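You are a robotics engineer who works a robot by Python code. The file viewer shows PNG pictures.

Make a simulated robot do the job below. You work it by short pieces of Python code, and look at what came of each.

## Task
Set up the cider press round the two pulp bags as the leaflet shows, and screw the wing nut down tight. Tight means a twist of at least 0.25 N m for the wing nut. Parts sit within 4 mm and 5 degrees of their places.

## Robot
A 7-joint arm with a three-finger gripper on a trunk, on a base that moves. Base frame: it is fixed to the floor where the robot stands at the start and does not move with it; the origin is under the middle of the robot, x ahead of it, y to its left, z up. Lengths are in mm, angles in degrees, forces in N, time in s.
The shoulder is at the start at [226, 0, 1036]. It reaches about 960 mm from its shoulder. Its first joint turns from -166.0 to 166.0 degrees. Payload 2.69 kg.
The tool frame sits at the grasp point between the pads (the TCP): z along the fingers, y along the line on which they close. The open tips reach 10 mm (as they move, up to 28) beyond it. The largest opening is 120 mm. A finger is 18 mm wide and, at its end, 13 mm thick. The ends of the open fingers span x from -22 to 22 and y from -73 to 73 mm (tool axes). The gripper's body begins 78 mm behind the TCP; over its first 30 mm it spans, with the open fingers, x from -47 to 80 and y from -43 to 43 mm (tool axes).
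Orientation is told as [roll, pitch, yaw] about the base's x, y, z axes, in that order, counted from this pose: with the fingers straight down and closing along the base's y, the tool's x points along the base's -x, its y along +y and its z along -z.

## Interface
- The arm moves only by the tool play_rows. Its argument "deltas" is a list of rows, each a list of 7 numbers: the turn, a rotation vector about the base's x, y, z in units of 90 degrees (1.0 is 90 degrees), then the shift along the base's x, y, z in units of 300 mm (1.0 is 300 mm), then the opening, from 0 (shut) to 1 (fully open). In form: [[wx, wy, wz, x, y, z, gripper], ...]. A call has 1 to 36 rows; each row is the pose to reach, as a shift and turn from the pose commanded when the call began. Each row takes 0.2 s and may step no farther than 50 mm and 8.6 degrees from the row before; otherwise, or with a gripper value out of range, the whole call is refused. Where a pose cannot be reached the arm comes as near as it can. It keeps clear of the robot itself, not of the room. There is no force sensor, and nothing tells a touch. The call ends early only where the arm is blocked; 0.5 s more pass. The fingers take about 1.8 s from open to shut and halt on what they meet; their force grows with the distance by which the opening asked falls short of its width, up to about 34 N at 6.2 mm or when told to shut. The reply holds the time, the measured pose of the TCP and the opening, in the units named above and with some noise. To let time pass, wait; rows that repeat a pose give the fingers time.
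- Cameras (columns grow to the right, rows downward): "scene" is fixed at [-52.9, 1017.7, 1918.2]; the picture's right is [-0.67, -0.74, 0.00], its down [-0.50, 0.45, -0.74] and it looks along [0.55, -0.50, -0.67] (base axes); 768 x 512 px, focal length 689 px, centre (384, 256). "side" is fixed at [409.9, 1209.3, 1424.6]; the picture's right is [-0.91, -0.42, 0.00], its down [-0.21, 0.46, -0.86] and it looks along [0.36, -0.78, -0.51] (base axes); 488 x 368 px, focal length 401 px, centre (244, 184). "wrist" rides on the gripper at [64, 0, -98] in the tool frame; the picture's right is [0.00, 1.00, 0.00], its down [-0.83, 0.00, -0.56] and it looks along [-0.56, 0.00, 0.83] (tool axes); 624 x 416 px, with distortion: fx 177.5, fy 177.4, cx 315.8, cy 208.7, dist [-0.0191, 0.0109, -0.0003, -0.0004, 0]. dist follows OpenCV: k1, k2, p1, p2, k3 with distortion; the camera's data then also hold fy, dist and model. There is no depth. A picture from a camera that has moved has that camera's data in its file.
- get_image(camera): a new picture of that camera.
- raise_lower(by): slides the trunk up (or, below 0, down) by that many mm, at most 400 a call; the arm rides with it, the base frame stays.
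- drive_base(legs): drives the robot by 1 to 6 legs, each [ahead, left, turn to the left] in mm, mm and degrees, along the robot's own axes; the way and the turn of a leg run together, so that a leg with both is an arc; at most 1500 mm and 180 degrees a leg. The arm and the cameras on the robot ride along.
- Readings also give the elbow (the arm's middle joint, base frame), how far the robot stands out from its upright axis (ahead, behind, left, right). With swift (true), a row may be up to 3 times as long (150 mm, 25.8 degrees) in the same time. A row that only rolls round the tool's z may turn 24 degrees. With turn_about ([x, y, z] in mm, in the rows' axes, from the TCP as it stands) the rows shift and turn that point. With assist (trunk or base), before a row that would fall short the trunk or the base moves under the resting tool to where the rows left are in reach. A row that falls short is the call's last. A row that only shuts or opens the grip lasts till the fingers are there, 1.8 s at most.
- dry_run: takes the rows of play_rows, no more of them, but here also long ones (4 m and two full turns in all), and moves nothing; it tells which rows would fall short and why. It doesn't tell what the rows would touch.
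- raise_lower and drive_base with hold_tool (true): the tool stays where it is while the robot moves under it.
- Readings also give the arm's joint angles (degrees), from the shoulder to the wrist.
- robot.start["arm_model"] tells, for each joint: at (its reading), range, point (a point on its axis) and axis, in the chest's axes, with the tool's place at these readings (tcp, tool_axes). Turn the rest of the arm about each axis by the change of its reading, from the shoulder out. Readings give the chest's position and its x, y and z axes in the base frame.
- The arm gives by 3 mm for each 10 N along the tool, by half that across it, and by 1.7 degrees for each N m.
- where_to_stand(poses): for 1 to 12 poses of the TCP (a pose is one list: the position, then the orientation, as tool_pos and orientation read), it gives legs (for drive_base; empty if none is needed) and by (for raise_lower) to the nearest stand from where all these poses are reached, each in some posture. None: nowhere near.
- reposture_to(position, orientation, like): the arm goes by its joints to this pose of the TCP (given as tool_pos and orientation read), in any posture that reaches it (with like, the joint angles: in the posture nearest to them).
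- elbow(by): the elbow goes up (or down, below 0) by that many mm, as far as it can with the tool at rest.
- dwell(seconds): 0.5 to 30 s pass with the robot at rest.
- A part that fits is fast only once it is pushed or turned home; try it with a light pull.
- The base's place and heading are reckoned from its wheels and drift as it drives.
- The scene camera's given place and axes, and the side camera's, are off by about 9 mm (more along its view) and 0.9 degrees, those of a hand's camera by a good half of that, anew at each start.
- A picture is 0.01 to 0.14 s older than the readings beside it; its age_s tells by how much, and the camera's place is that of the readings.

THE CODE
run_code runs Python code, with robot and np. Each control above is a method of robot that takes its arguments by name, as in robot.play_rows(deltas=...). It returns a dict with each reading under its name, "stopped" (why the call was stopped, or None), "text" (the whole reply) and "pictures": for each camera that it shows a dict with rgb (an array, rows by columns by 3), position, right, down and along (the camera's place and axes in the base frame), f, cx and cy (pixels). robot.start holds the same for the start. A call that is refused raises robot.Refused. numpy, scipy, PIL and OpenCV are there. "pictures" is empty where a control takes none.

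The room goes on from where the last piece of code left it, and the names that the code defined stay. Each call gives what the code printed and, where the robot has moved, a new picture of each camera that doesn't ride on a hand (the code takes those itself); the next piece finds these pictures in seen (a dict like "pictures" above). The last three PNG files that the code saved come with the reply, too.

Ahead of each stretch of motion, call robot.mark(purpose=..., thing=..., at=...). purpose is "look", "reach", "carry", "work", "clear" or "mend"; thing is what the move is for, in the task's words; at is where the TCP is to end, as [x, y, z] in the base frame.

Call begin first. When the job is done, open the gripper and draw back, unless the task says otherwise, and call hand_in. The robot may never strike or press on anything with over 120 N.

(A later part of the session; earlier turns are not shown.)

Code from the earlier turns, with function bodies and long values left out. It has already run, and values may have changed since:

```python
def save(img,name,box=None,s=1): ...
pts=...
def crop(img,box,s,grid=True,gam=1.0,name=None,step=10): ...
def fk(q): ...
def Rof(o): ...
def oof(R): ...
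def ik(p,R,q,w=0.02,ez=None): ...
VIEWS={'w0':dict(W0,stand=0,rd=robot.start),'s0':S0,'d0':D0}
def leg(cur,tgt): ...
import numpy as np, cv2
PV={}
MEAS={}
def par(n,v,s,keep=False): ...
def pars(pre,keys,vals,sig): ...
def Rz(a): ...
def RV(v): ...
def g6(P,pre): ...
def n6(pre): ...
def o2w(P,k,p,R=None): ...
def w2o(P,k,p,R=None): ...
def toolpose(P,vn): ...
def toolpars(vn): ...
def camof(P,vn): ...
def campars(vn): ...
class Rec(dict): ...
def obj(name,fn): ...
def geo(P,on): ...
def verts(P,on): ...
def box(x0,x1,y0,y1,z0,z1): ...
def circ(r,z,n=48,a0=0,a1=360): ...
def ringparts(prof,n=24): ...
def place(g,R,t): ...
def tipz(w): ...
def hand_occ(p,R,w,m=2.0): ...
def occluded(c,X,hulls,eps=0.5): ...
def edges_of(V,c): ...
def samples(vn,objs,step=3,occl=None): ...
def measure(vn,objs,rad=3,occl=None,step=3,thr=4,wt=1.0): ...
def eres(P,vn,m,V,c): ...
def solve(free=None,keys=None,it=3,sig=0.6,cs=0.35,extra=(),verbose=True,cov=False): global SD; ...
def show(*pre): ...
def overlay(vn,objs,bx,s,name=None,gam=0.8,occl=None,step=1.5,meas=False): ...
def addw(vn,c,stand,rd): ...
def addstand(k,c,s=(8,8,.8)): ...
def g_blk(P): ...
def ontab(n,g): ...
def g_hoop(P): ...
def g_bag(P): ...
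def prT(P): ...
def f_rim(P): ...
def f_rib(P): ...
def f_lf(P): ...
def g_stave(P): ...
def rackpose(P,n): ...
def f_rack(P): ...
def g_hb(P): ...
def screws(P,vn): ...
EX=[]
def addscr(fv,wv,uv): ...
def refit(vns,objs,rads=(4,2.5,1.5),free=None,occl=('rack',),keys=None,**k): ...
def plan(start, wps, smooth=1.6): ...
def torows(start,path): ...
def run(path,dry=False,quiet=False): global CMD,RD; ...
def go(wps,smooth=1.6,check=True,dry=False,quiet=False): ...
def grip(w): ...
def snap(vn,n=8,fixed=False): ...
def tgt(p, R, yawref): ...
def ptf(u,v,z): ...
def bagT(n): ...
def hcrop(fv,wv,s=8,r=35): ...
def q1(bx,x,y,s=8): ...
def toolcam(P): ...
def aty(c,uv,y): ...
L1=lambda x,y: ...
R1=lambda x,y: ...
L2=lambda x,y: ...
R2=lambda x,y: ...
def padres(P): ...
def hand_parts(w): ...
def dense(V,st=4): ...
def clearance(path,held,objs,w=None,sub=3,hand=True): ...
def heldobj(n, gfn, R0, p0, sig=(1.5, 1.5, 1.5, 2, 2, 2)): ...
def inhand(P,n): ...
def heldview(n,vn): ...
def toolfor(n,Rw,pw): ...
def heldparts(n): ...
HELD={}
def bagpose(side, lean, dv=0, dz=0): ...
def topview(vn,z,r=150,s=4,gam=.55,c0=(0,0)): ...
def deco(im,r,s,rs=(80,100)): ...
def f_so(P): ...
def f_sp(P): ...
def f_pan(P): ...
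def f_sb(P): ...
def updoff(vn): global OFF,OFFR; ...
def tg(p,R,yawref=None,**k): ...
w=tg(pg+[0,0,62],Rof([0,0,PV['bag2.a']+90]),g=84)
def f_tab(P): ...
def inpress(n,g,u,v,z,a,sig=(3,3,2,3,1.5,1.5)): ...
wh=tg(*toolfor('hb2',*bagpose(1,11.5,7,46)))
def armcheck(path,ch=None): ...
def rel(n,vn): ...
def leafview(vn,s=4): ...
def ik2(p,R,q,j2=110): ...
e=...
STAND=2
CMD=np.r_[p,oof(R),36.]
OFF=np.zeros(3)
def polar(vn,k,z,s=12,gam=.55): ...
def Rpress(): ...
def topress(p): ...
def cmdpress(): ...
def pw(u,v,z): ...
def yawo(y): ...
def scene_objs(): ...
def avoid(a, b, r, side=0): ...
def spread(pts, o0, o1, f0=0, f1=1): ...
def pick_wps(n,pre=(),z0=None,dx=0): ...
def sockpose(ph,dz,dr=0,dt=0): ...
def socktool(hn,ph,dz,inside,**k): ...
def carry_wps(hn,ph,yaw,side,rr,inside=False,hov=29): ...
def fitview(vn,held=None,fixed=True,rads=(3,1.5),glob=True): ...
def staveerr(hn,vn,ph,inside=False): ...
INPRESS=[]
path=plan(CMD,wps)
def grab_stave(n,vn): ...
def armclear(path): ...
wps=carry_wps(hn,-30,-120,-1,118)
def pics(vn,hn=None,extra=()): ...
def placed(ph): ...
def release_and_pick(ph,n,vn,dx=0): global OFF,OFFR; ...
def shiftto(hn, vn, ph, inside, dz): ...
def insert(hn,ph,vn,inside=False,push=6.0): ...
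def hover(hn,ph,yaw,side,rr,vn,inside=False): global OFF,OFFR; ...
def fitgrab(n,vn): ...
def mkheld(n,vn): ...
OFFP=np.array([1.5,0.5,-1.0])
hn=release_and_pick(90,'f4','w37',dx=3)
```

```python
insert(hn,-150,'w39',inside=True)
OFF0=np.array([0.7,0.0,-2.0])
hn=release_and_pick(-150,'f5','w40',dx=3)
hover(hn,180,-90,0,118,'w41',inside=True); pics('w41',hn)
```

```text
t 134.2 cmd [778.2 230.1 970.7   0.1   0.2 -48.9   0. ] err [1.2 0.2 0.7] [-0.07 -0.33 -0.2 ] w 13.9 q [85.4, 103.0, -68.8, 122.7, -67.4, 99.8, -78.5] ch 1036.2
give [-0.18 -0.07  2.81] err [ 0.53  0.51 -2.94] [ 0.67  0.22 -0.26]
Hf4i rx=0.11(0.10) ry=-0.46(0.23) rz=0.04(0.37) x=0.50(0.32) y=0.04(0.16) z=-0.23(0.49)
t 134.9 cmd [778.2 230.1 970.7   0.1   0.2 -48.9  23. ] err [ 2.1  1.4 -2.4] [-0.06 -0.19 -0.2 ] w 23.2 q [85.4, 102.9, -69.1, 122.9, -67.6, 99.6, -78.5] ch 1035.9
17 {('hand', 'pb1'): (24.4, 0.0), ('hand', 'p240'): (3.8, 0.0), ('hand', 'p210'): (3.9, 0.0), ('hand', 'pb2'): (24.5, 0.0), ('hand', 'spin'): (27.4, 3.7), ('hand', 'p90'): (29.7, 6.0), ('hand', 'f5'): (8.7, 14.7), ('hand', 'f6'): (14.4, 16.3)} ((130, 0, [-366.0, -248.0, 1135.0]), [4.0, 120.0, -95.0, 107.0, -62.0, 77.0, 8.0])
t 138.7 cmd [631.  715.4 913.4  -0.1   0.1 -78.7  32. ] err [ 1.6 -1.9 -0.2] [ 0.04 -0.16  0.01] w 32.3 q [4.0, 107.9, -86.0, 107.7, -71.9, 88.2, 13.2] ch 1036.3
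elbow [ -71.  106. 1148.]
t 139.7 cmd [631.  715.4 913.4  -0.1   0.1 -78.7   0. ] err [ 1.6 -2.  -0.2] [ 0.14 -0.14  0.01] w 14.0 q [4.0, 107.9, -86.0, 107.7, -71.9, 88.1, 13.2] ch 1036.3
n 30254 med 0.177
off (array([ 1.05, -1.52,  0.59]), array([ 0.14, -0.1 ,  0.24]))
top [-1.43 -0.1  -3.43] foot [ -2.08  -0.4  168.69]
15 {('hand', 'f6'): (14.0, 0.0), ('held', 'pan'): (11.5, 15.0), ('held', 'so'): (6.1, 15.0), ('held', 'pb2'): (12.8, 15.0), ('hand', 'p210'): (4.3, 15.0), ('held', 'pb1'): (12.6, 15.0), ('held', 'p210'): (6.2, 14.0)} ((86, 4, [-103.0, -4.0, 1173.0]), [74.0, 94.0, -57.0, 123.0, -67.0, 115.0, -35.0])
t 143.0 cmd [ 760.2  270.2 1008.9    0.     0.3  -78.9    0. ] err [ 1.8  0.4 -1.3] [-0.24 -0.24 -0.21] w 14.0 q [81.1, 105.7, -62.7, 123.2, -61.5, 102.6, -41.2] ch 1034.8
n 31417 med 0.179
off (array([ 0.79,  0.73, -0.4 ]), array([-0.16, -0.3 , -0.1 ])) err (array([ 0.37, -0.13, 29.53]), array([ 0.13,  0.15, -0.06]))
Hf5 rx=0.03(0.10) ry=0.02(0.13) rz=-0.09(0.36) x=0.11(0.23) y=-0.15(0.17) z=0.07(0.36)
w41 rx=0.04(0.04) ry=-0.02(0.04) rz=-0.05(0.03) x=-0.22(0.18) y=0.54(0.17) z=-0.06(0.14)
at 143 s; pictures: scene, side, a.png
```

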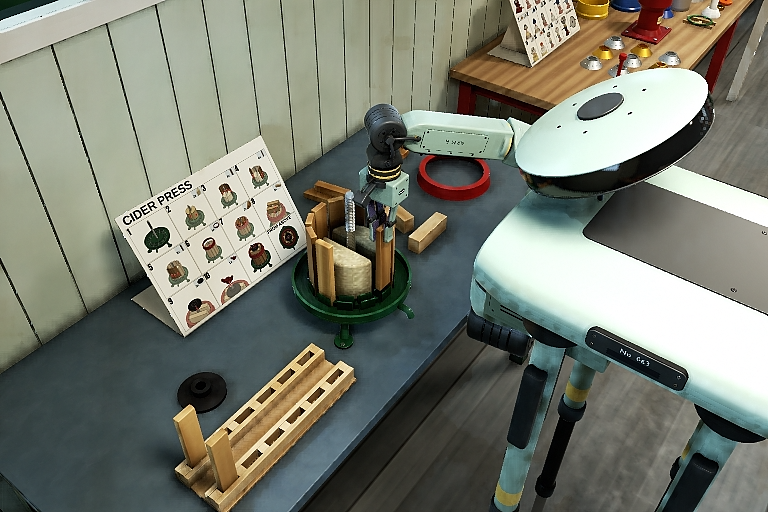

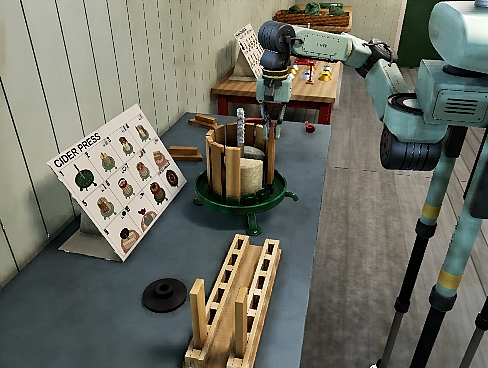

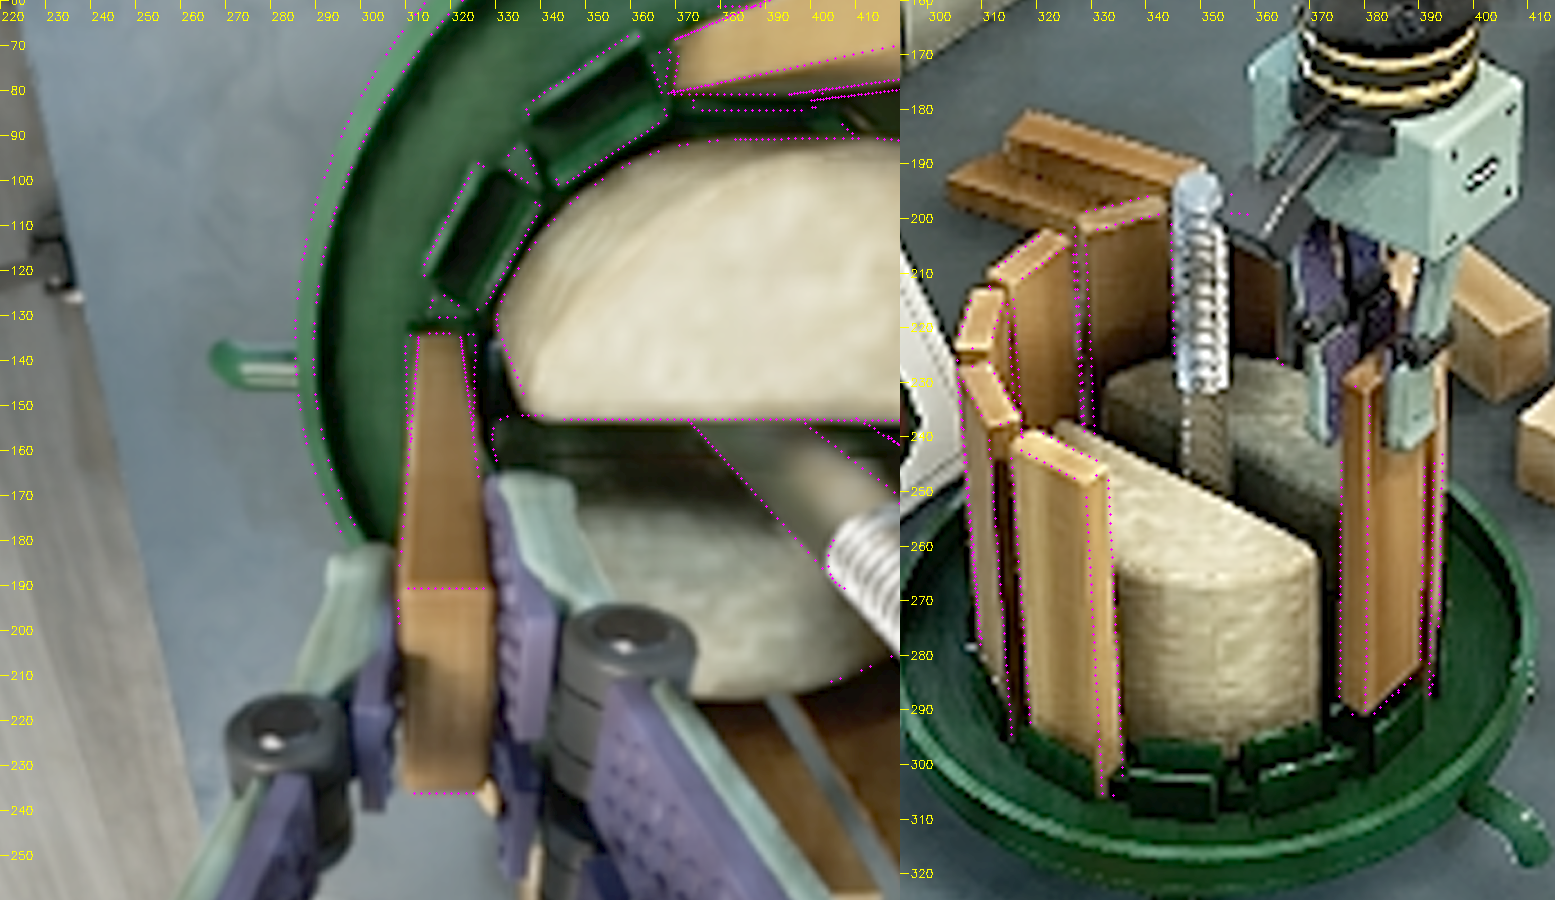

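```python
insert(hn,180,'w42',inside=True)
OFF0=np.array([0.8,-0.5,-1.2])
hn=release_and_pick(180,'f6','w43',dx=3)
hover(hn,150,-120,0,119,'w44',inside=True); pics('w44',hn)
```

```text
t 144.3 cmd [760.6 270.1 973.4   0.    0.3 -78.9   0. ] err [ 2.9 -0.2  2.1] [-0.13 -0.32 -0.21] w 14.0 q [81.4, 103.2, -66.4, 126.0, -65.2, 100.2, -40.6] ch 1034.9
give [0.22 0.04 3.3 ] err [-0.11 -1.45 -2.56] [-0.29  0.08 -0.14]
Hf5i rx=0.21(0.12) ry=0.39(0.22) rz=0.08(0.37) x=0.23(0.29) y=0.09(0.17) z=-0.15(0.48)
t 145.0 cmd [760.6 270.1 973.4   0.    0.3 -78.9  23. ] err [ 2.9  1.5 -2.5] [-0.15 -0.22 -0.21] w 23.3 q [81.3, 103.0, -66.8, 126.3, -65.6, 99.9, -40.5] ch 1035.4
17 {('hand', 'p210'): (3.5, 1.0), ('hand', 'p180'): (4.6, 1.7), ('hand', 'pb1'): (27.7, 0.0), ('hand', 'pb2'): (27.9, 0.0), ('hand', 'p240'): (28.4, 0.0), ('hand', 'f6'): (8.9, 14.7)} ((132, 0, [-343.0, -243.0, 1135.0]), [-7.0, 117.0, -98.0, 97.0, -63.0, 80.0, 9.0])
t 148.7 cmd [619.2 774.6 912.7  -0.1   0.1 -78.7  32. ] err [-1.4 -1.3  0.3] [ 0.04 -0.16 -0.4 ] w 31.1 q [-6.2, 107.0, -88.4, 97.4, -73.0, 89.3, 13.3] ch 1035.9
elbow [ -72.  164. 1141.]
t 149.6 cmd [619.2 774.6 912.7  -0.1   0.1 -78.7   0. ] err [-0.4 -1.7  1.3] [ 0.04 -0.16 -0.4 ] w 14.4 q [-6.1, 107.1, -88.3, 97.4, -73.0, 89.4, 13.3] ch 1035.9
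n 31637 med 0.179
off (array([-1.1 , -1.88,  1.18]), array([ 0.15, -0.11, -0.21]))
top [-1.91  2.12 -3.65] foot [ -2.57   1.88 168.46]
16 {('held', 'pan'): (11.5, 16.0), ('held', 'so'): (6.1, 16.0), ('hand', 'p180'): (4.8, 16.0), ('held', 'p180'): (6.2, 15.0), ('held', 'pb2'): (10.6, 15.0)} ((89, 5, [-98.0, 21.0, 1179.0]), [69.0, 97.0, -59.0, 123.0, -65.0, 112.0, 0.0])
t 153.1 cmd [ 764.1  315.9 1008.7   -0.6    0.2 -108.9    0. ] err [ 1.9 -0.2 -2.9] [-0.12 -0.25  0.09] w 14.0 q [73.8, 106.0, -64.2, 122.9, -61.8, 101.5, -4.8] ch 1037.8
n 32817 med 0.18
off (array([ 1.27, -0.39, -3.18]), array([-0.21, -0.29,  0.16])) err (array([-0.98,  1.22, 27.06]), array([0.25, 0.38, 0.28]))
Hf6 rx=-0.15(0.11) ry=-0.16(0.12) rz=-0.16(0.41) x=0.41(0.22) y=-0.19(0.18) z=-0.15(0.33)
w44 rx=-0.09(0.03) ry=-0.03(0.03) rz=-0.06(0.03) x=-0.26(0.16) y=0.03(0.15) z=-0.49(0.13)
at 153 s; pictures: scene, side, a.png
```

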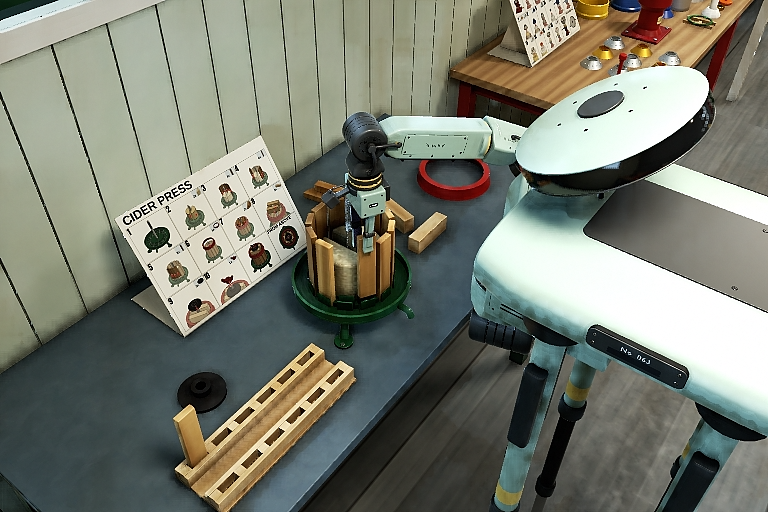

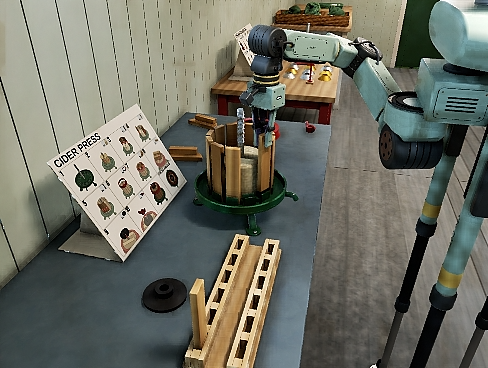

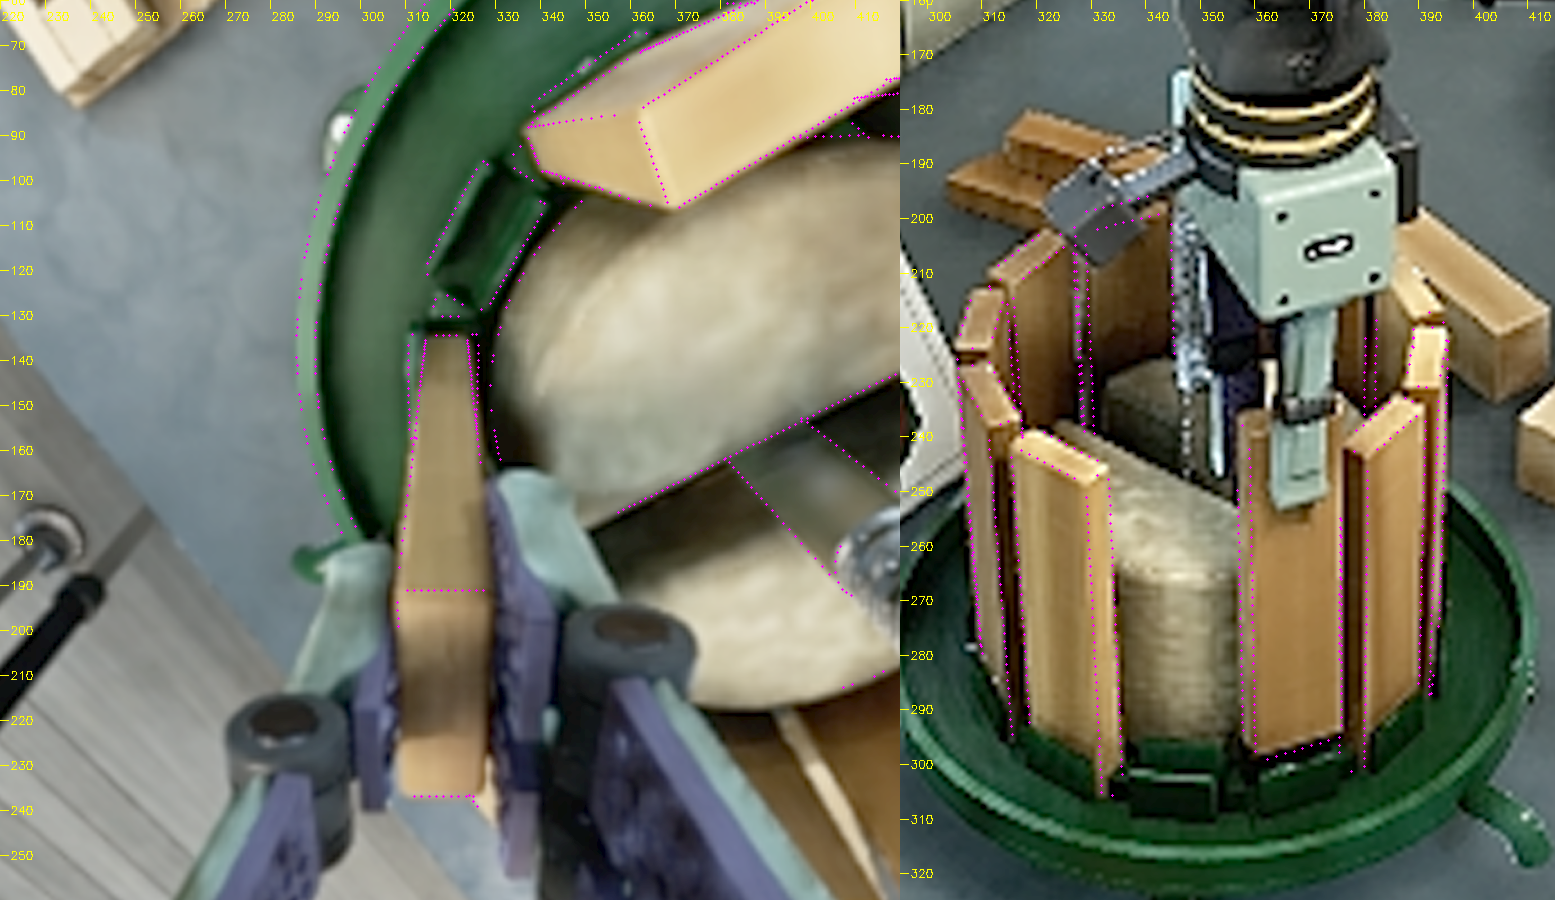

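```python
insert(hn,150,'w45',inside=True)
pars('sl','w t z u v',[19.5,7.3,36,0,0],[1,1,3,1,1])
def f_sl(P):
    w,t,z=P['sl.w'],P['sl.t'],P['sl.z']; r=np.array([[-t,-w,z],[t,-w,z],[t,w,z],[-t,w,z],[-t,-w,z]])+[P['sl.u'],P['sl.v'],0]
    return place(dict(curves=[r+[P['rk.du']*j,P['rk.dv']*i,0] for i in range(6) for j in(0,1) if (i,j)!=(5,1)]),Rz(P['rk.a']),np.array([P['rk.x'],P['rk.y'],P['tab.z']]))
obj('sl',f_sl)
for rad in(2,1.3):
    measure('w43',['sl'],rad,occl=['b6','f6'],step=2); measure('w40',['sl'],rad,occl=['b6','f6','f5'],step=2); measure('s44',['sl'],1.2,occl=['b6'],step=2,wt=.5); measure('w44',['sl'],rad,occl=INPRESS,step=2)
    solve(extra=EX,cs=.4,it=2)
show('sl')
def fitgrab(n,vn):
    for rad in(4,2.5,1.5):
        measure(vn,['lf','tab','sl'],rad,occl=['pb1','pb2','spin',n]+INPRESS,step=2); measure(vn,['pan']+INPRESS,min(rad,2),occl=['pb1','pb2','spin',n])
        solve(free=[vn+'.'],keys=[k for k in MEAS if k[0]==vn],cs=rad/3,verbose=False)
    solve(extra=EX,cs=.4,it=2); print('off',updoff(vn)); return mkheld(n,vn)
OFF0=np.array([0.3,-1.0,-0.5])
hn=release_and_pick(150,'b6','w46')
overlay('w46',['sl','lf','tab','pan',heldview(hn,'w46')],(150,0,560,330),3.3,'a.png');
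wh=tg(*socktool(hn,120,29,False),yawref=yawo(30),v=14); zw=wh['p'][2]+16+OFF[2]
e=np.array([np.cos(np.radians(120)),np.sin(np.radians(120))])
pts=[CMD[:3]+[0,0,60],pw(-70,380,1000),pw(*(e*185),zw),pw(*(e*135),zw),wh['p']+[0,0,16]]
os_=spread(pts[:4],CMD[3:6],wh['o'])+[wh['o']]
wps=[dict(p=pts[0],v=36)]+[dict(p=p,o=o) for p,o in zip(pts[1:],os_)]+[wh]; wps[-2]['v']=24
path=plan(CMD,wps); print(len(path),clearance(path,heldparts(hn),[o for o in scene_objs() if o!='rack'],w=13),armclear(path)); go(wps,dry=True)
```

```text
t 154.5 cmd [ 763.6  317.4  975.6   -0.6    0.2 -108.9    0. ] err [3.2 0.6 8.8] [-0.13 -0.57 -0.01] w 14.0 q [73.7, 104.6, -66.6, 124.9, -64.3, 99.6, -4.1] ch 1039.3
give [ 0.59  0.57 12.63] err [-0.4  -2.71  8.96] [-0.6   0.44  0.57]
Hf6i rx=0.30(0.12) ry=0.75(0.17) rz=-0.36(0.41) x=-0.51(0.25) y=-0.14(0.17) z=-2.35(0.44)
Traceback (most recent call last):
  File "code53", line 2, in <module>
    insert(hn,150,'w45',inside=True)
    ~~~~~~^^^^^^^^^^^^^^^^^^^^^^^^^^
  File "code43", line 19, in insert
    assert e[2]<ZB+1.3
           ^^^^^^^^^^^
AssertionError
at 155 s; pictures: scene, side
```

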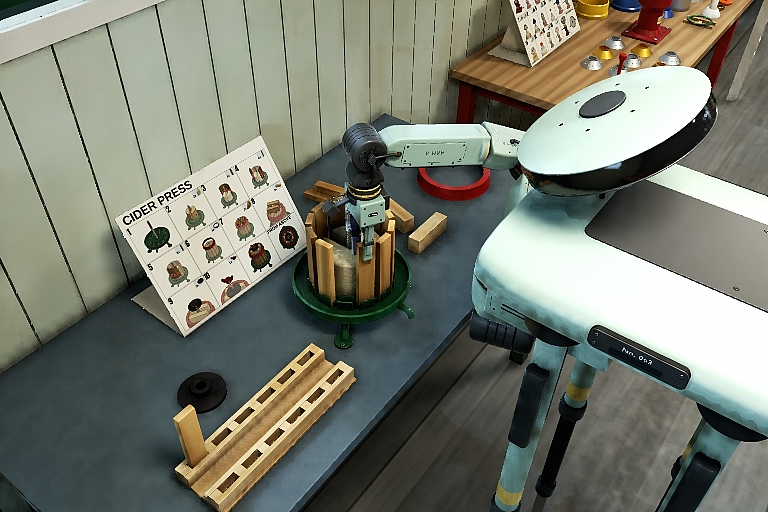

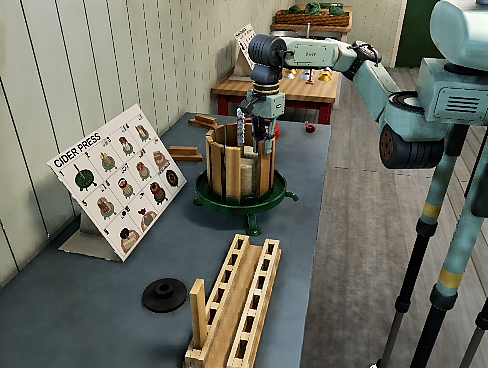

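```python
robot.mark(purpose='mend',thing='stave',at=list(map(float,CMD[:3])))
Rs,_=sockpose(150,0)
go([dict(p=CMD[:3]+[0,0,15],v=10),dict(p=CMD[:3]+[0,0,18]+Rs@[0,2.0,0],n=1)],check=False,smooth=1)
snap('w45b',16,fixed=True)
g_,R0,p0=HELD[hn+'i']; R,p=inhand(PV,hn+'i'); heldobj(hn+'j',g_,R,p,sig=(.3,.7,.5,.7,.3,1.5))
fitview('w45b',hn+'j',glob=False); print(updoff('w45b'),staveerr(hn+'j','w45b',150,True)); show(hn+'j'); pics('w45b',hn+'j')
```

```text
t 155.7 cmd [ 763.   315.5  993.6   -0.6    0.2 -108.9    0. ] err [ 1.1 -1.1 -1.5] [-0.16 -0.35  0.09] w 14.0 q [74.2, 105.1, -65.4, 124.4, -63.1, 100.4, -4.5] ch 1037.3
(array([ 1.31, -0.18, -1.53]), array([-0.12, -0.47,  0.12])) (array([ 0.3 , -1.8 , 16.26]), array([-1.08,  0.33,  0.59]))
Hf6j rx=-0.09(0.12) ry=0.43(0.17) rz=0.01(0.40) x=0.24(0.26) y=0.02(0.17) z=-0.27(0.45)
at 156 s; pictures: scene, side, a.png
```

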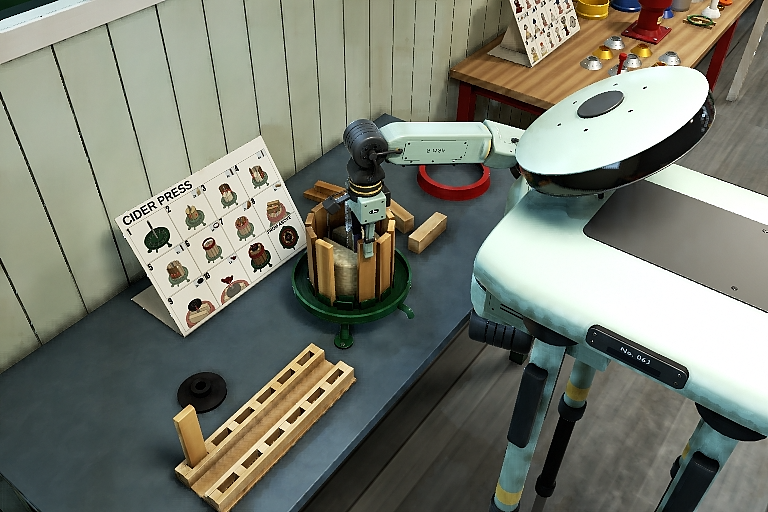

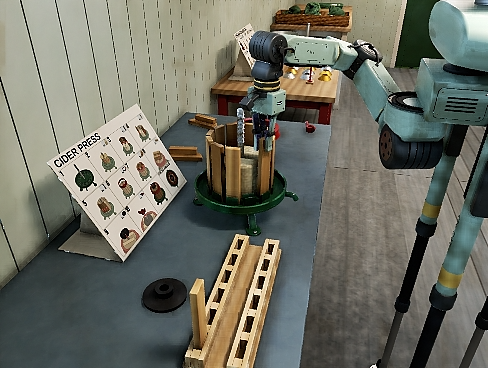

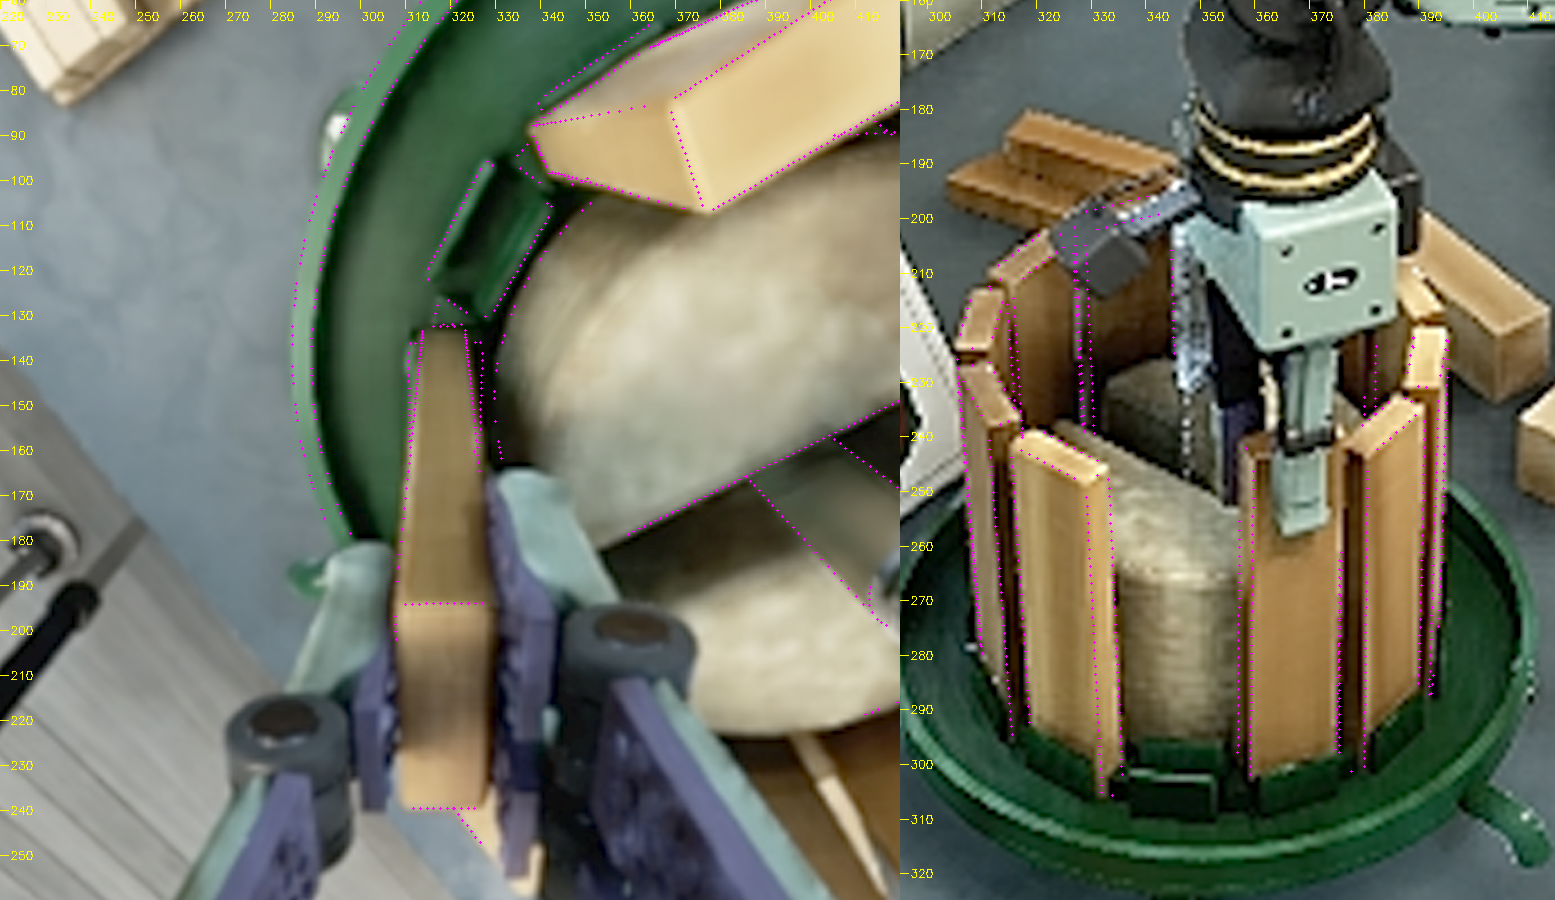

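```python
hn=hn+'j'
go([tg(*socktool(hn,150,13,True),n=2)],check=False,smooth=1)
snap('w45c',16,fixed=True); fitview('w45c',hn,glob=False,rads=(2.5,1.5)); e,a=staveerr(hn,'w45c',150,True); print(updoff('w45c'),e,a)
assert abs(e[1])<1.3
w=shiftto(hn,'w45c',150,True,-6); go([dict(w,v=9)],check=False,smooth=1)
snap('w45d',10,fixed=True); g_,R0,p0=HELD[hn]; R,p=inhand(PV,hn); heldobj(hn+'i',g_,R,p,sig=(.3,.5,.5,.5,.3,1.5))
fitview('w45d',hn+'i',glob=False); p,R=w2o(PV,STAND,*toolpose(PV,'w45d')); print('give',(p-CMD[:3]-OFF).round(2),staveerr(hn+'i','w45d',150,True))
for k in [k for k in MEAS if k[0][1:3]=='45']: del MEAS[k]
```

```text
t 156.8 cmd [ 764.6  316.3  990.4   -0.9   -0.9 -109.5    0. ] err [ 2.8 -0.1 -2.2] [-0.15 -0.27 -0.13] w 14.0 q [73.3, 105.6, -66.5, 123.9, -63.2, 100.7, -3.7] ch 1037.3
(array([ 1.22, -0.06, -1.44]), array([-0.24, -0.26, -0.03])) [-0.17  1.74 13.08] [ 0.57  0.1  -0.21]
Traceback (most recent call last):
  File "code55", line 5, in <module>
    assert abs(e[1])<1.3
           ^^^^^^^^^^^^^
AssertionError
at 157 s; pictures: scene, side
```

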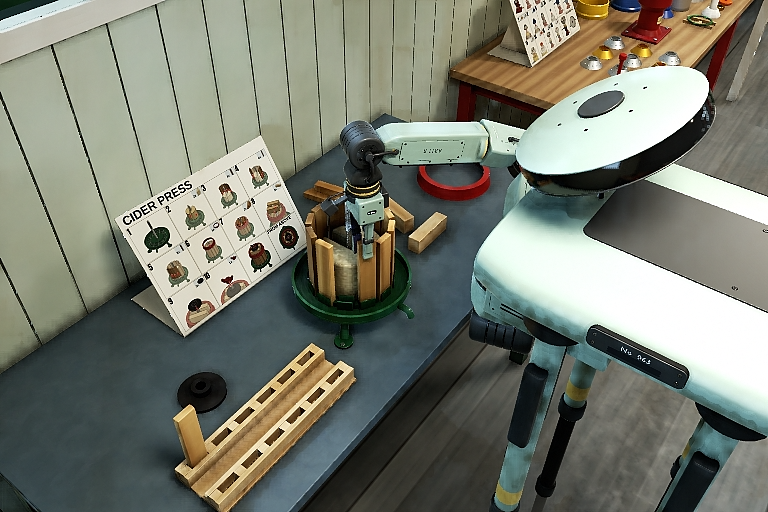

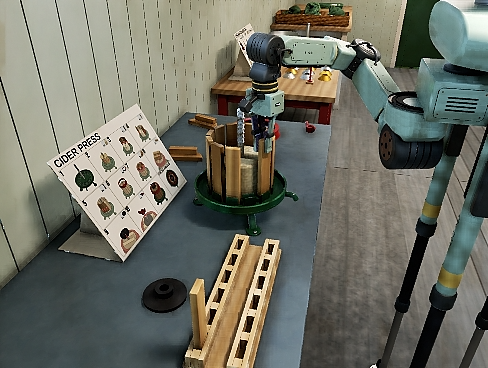

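```python
show(hn,'w45b','w45c')
ims=[]
for vn,h in(('w44','Hf6'),('w45','Hf6i'),('w45b','Hf6j'),('w45c','Hf6j')):
    ims.append(np.vstack([crop(VIEWS[vn]['rgb'],(302,116,338,152),10,gam=.5),overlay(vn,['so',heldview(h,vn)],(302,116,338,152),10,gam=.5),overlay('s'+vn[1:],[heldview(h,vn),'p180','so'],(350,275,386,315),10,gam=.6,occl=['pb1','pb2'],step=2)]))
save(np.hstack(ims),'a.png')
for vn in('w44','w45','w45b','w45c'): print(vn,VIEWS[vn]['rgb'][128:142,315:322,0].mean(1).round(0),VIEWS[vn]['rgb'][235:245,313:320].mean((1,2)).round(0))
```

```text
Hf6j rx=-0.36(0.11) ry=0.04(0.14) rz=0.07(0.41) x=0.06(0.23) y=0.03(0.17) z=-0.23(0.40)
w45b rx=-0.04 ry=-0.10 rz=-0.05 x=0.41 y=0.90 z=-0.38
w45c rx=-0.11(0.02) ry=0.06(0.02) rz=-0.05(0.02) x=-0.94(0.06) y=0.27(0.05) z=0.14(0.06)
w44 [29. 31. 13.  0.  0.  2. 19. 49. 55. 60. 63. 68. 73. 77.] [134. 135. 111. 103. 107. 106. 107. 106. 106. 106.]
w45 [ 8. 13. 16. 19. 19. 22. 28. 36. 45. 53. 61. 66. 70. 72.] [136. 137. 137. 134. 115.  91. 107. 113. 116. 115.]
w45b [21. 19. 20. 21.  9. 23. 42. 49. 57. 64. 71. 73. 76. 78.] [138. 139. 140. 138. 128. 107. 104. 108. 107. 106.]
w45c [26. 24. 24.  5.  5. 33. 52. 60. 67. 73. 78. 82. 86. 89.] [137. 138. 138. 137. 131. 112. 107. 107. 106. 105.]
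at 157 s; pictures: a.png
```

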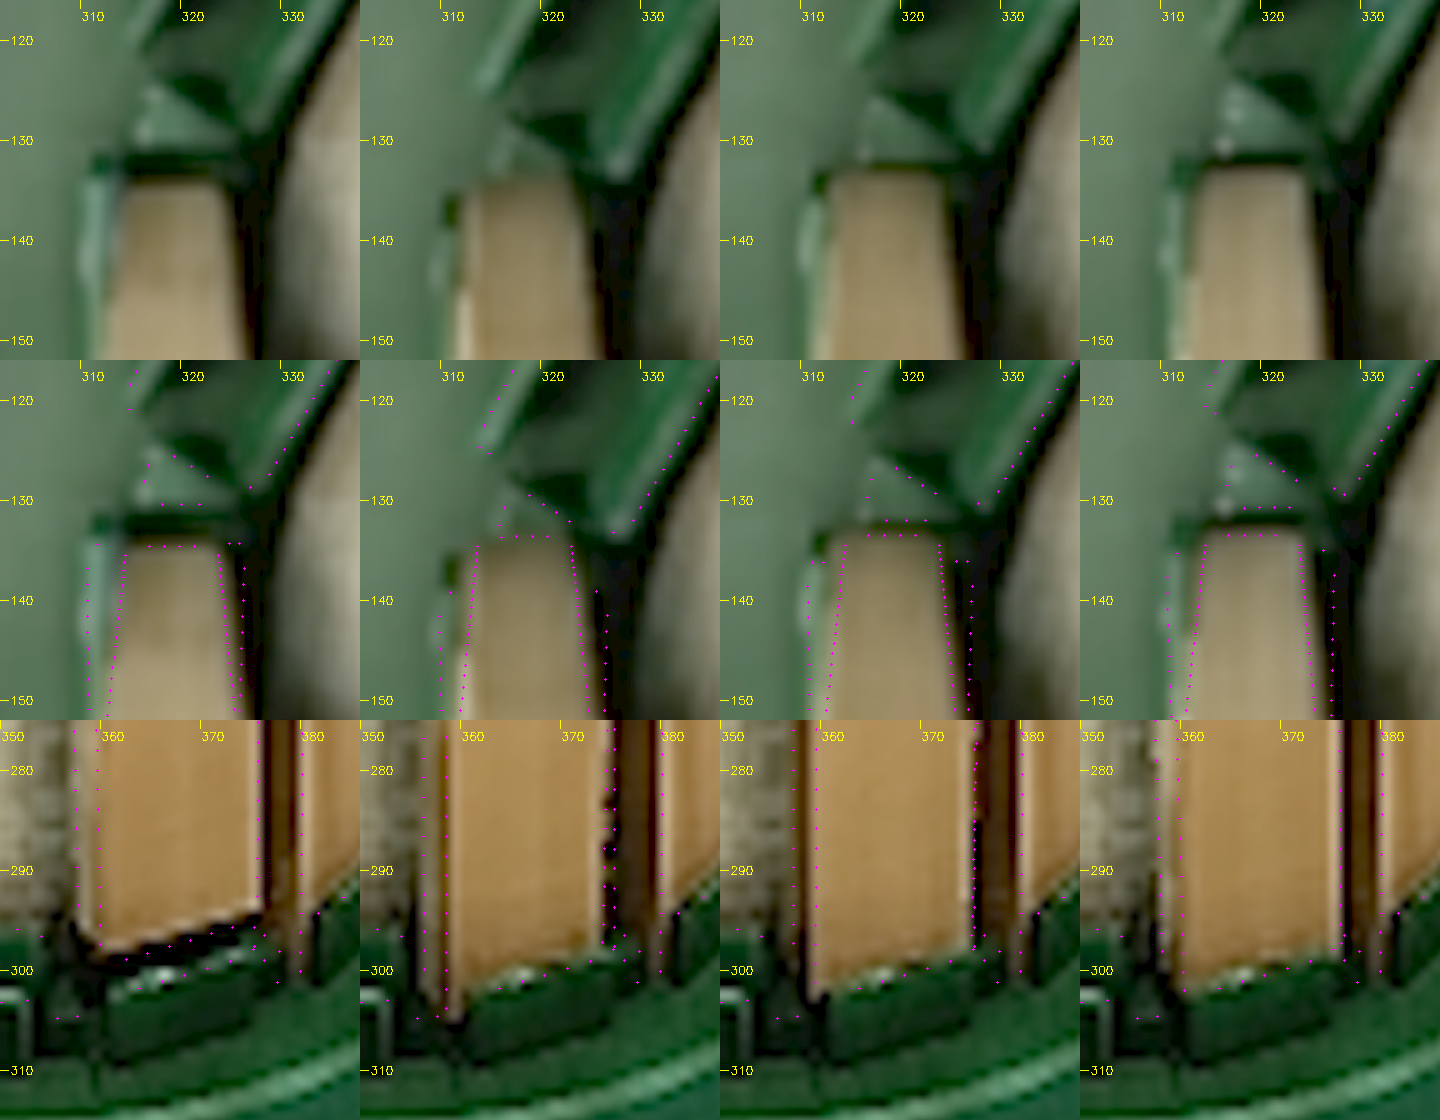

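```python
Rs,_=sockpose(150,0)
go([dict(p=CMD[:3]+Rs@[0,-0.3,0]+[0,0,-13.1-6],v=8)],check=False,smooth=1)
snap('w45d',10,fixed=True); g_,R0,p0=HELD[hn]; R,p=inhand(PV,hn); heldobj(hn+'i',g_,R,p,sig=(.3,.5,.5,.5,.3,1.5))
fitview('w45d',hn+'i',glob=False); p,R=w2o(PV,STAND,*toolpose(PV,'w45d')); print('give',(p-CMD[:3]-OFF).round(2),staveerr(hn+'i','w45d',150,True))
for k in [k for k in MEAS if k[0][1:3]=='45']: del MEAS[k]
```

```text
t 157.7 cmd [ 764.7  316.6  971.3   -0.9   -0.9 -109.5    0. ] err [ 1.1 -0.2  2.3] [-0.34 -0.2  -0.13] w 14.0 q [73.2, 104.6, -68.5, 125.1, -64.9, 99.5, -3.3] ch 1038.2
give [0.11 0.5  3.42] (array([-0.13,  1.59, -3.06]), array([0.71, 0.14, 0.04]))
at 158 s; pictures: scene, side
```

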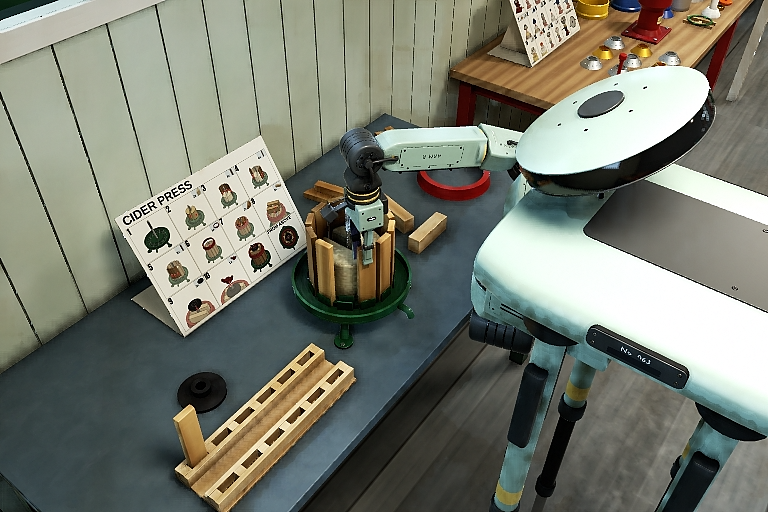

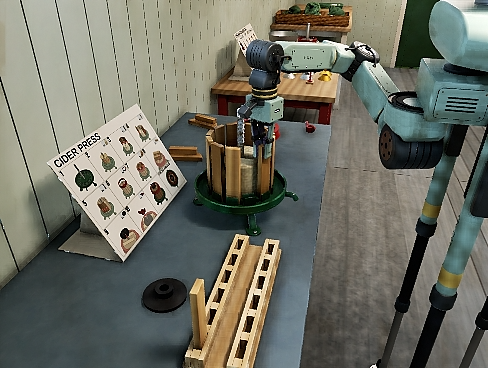

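```python
pars('sl','w t z u v',[19.5,7.3,36,0,0],[1,1,3,1,1])
def f_sl(P):
    w,t,z=P['sl.w'],P['sl.t'],P['sl.z']; r=np.array([[-t,-w,z],[t,-w,z],[t,w,z],[-t,w,z],[-t,-w,z]])+[P['sl.u'],P['sl.v'],0]
    return place(dict(curves=[r+[P['rk.du']*j,P['rk.dv']*i,0] for i in range(6) for j in(0,1) if (i,j)!=(5,1)]),Rz(P['rk.a']),np.array([P['rk.x'],P['rk.y'],P['tab.z']]))
obj('sl',f_sl)
for rad in(2,1.3):
    measure('w43',['sl'],rad,occl=['b6','f6'],step=2); measure('w40',['sl'],rad,occl=['b6','f6','f5'],step=2); measure('s44',['sl'],1.2,occl=['b6'],step=2,wt=.5); measure('w44',['sl'],rad,occl=INPRESS,step=2)
    solve(extra=EX,cs=.4,it=2)
show('sl')
def fitgrab(n,vn):
    for rad in(4,2.5,1.5):
        measure(vn,['lf','tab','sl'],rad,occl=['pb1','pb2','spin',n]+INPRESS,step=2); measure(vn,['pan']+INPRESS,min(rad,2),occl=['pb1','pb2','spin',n])
        solve(free=[vn+'.'],keys=[k for k in MEAS if k[0]==vn],cs=rad/3,verbose=False)
    solve(extra=EX,cs=.4,it=2); print('off',updoff(vn)); return mkheld(n,vn)
OFF0=np.array([0.3,-1.0,-0.5])
hn=release_and_pick(150,'b6','w46')
overlay('w46',['sl','lf','tab','pan',heldview(hn,'w46')],(150,0,560,330),3.3,'a.png');
lift=CMD[:3]+[0,0,60]; OFF=OFFP.copy(); OFFR=RV([0.2,0,0])
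wh=tg(*socktool(hn,120,42,False,dr=32),yawref=yawo(30),v=30)
pts=[lift,pw(-70,380,1000),pw(-85,185,wh['p'][2]+OFF[2]),wh['p']]
os_=spread(pts,CMD[3:6],wh['o'],0,0.95)
wps=[dict(p=pts[0],v=36)]+[dict(p=p,o=o) for p,o in zip(pts[1:],os_)]
path=plan(CMD,wps); print(len(path),clearance(path,heldparts(hn),[o for o in scene_objs() if o!='rack'],w=13),armclear(path)); go(wps,dry=True)
```

```text
n 33187 med 0.18
n 33235 med 0.179
sl w=20.60(0.12) t=7.94(0.07) z=36.62(0.26) u=-0.38(0.14) v=0.03(0.17)
t 158.4 cmd [ 764.7  316.6  971.3   -0.9   -0.9 -109.5   23. ] err [ 1.6  0.2 -1.6] [-0.34 -0.2  -0.13] w 23.3 q [73.3, 104.4, -68.8, 125.5, -65.2, 99.2, -3.1] ch 1037.8
16 {('hand', 'p180'): (3.2, 1.0), ('hand', 'p150'): (3.8, 1.7), ('hand', 'pb1'): (26.6, 0.0), ('hand', 'pb2'): (25.6, 0.0), ('hand', 'p210'): (28.7, 0.3), ('hand', 'p90'): (18.6, 4.0), ('hand', 'b6'): (8.8, 13.7)} ((105, 10, [-96.0, 54.0, 1191.0]), [-5.0, 108.0, -93.0, 86.0, -72.0, 88.0, -0.0])
t 161.9 cmd [698.5 787.5 911.8  -0.1   0.1 -78.7  32. ] err [-0.9 -0.5 -0.4] [-0.1  -0.49 -0.19] w 31.9 q [-5.5, 105.1, -89.8, 86.0, -75.3, 91.3, 1.2] ch 1035.7
elbow [ -71.  162. 1130.]
t 162.9 cmd [698.5 787.5 911.8  -0.1   0.1 -78.7   0. ] err [-0.5 -0.8 -0.5] [-0.1  -0.49 -0.29] w 14.0 q [-5.4, 105.0, -89.8, 86.1, -75.3, 91.3, 1.2] ch 1035.6
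n 33516 med 0.179
off (array([-0.86, -1.09, -0.22]), array([-0.03, -0.45, -0.07]))
top [-0.12  1.19 -5.72] foot [ -0.16   0.15 166.3 ]
18 {('held', 'pan'): (24.5, 18.0), ('hand', 'p90'): (17.1, 18.0), ('hand', 'p150'): (17.7, 18.0), ('held', 'so'): (19.1, 18.0), ('held', 'p90'): (21.1, 18.0), ('held', 'p150'): (21.7, 18.0)} ((49, 9, [-93.0, -24.0, 1128.0]), [56.0, 96.0, -57.0, 120.0, -67.0, 115.0, -140.0])
18 rows every row is in reach
at 163 s; pictures: scene, side, a.png
```

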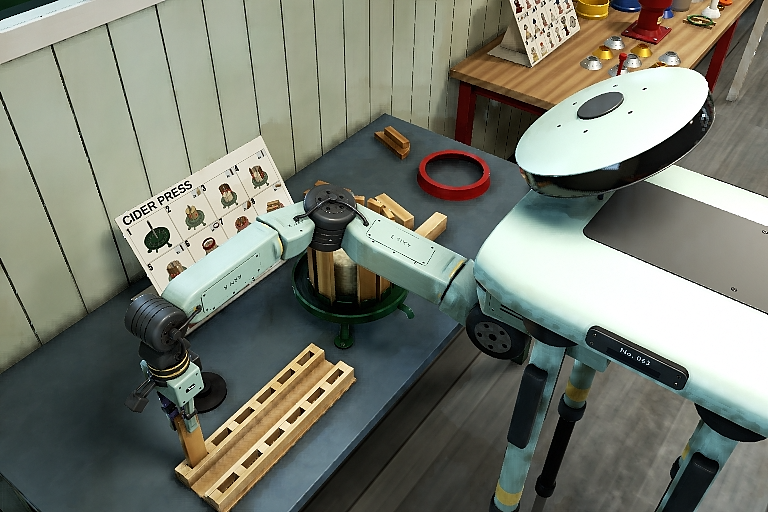

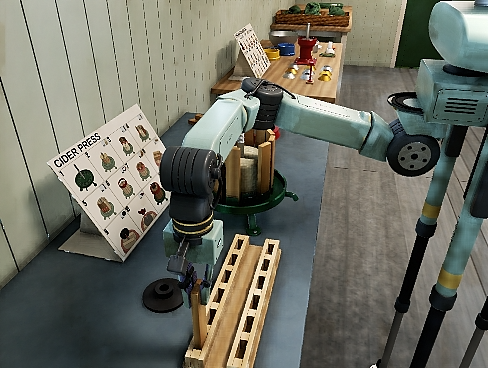

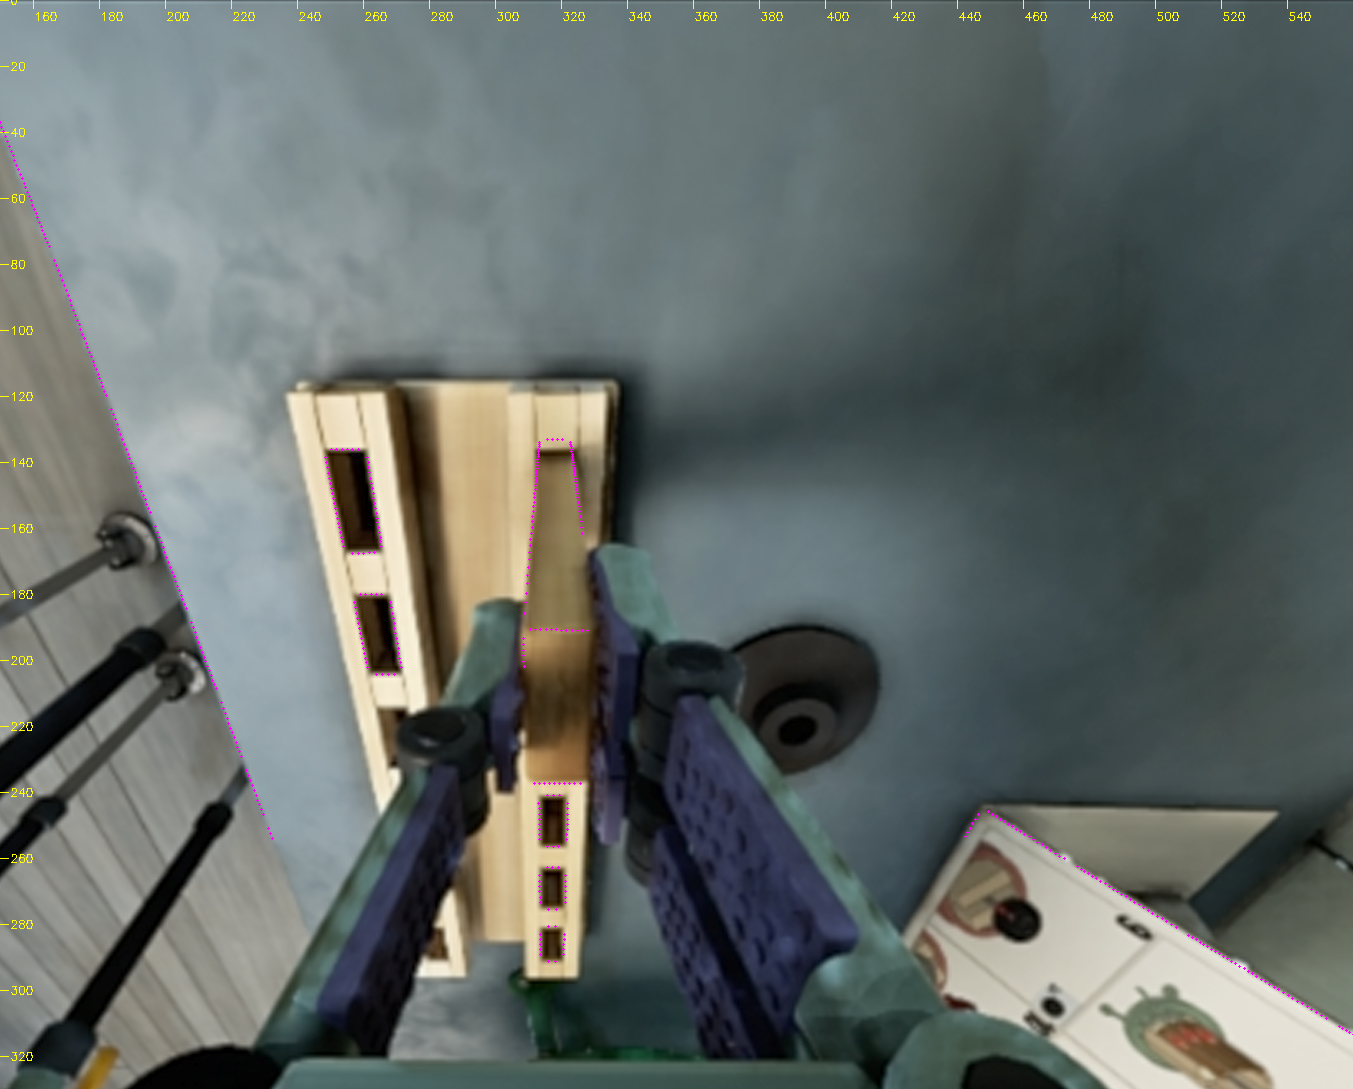

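```python
robot.mark(purpose='carry',thing='stave',at=list(map(float,tg(*socktool(hn,120,0,False),yawref=40)['p'])))
go(wps); snap('w47',20,fixed=True); fitview('w47',hn,rads=(4,2.5,1.5)); print('off',updoff('w47'),'err',staveerr(hn,'w47',120)); show(hn,'w47'); pics('w47',hn)
save(np.hstack([crop(VIEWS['w47']['rgb'],(302,116,338,152),14,gam=.6),overlay('w47',['so',heldview(hn,'w47')],(302,116,338,152),14,gam=.6,step=1)]),'b.png')
```

```text
t 167.0 cmd [ 767.4  376.1 1019.4   -0.2    0.1   41.2    0. ] err [-0.7  1.   0.7] [ 0.38  0.01 -0.16] w 14.0 q [61.8, 105.2, -62.3, 119.7, -62.1, 104.9, -145.0] ch 1036.1
n 34915 med 0.182
off (array([-0.38,  0.66,  1.76]), array([ 0.42, -0.03, -0.02])) err (array([34.15,  1.  , 44.82]), array([-0.23, -0.19,  0.02]))
Hb6 rx=-0.04(0.10) ry=-0.07(0.11) rz=-0.04(0.43) x=0.37(0.21) y=0.23(0.17) z=-0.02(0.33)
w47 rx=0.08(0.04) ry=-0.04(0.04) rz=-0.03(0.03) x=0.17(0.21) y=-0.04(0.21) z=0.30(0.16)
at 167 s; pictures: scene, side, a.png, b.png
```

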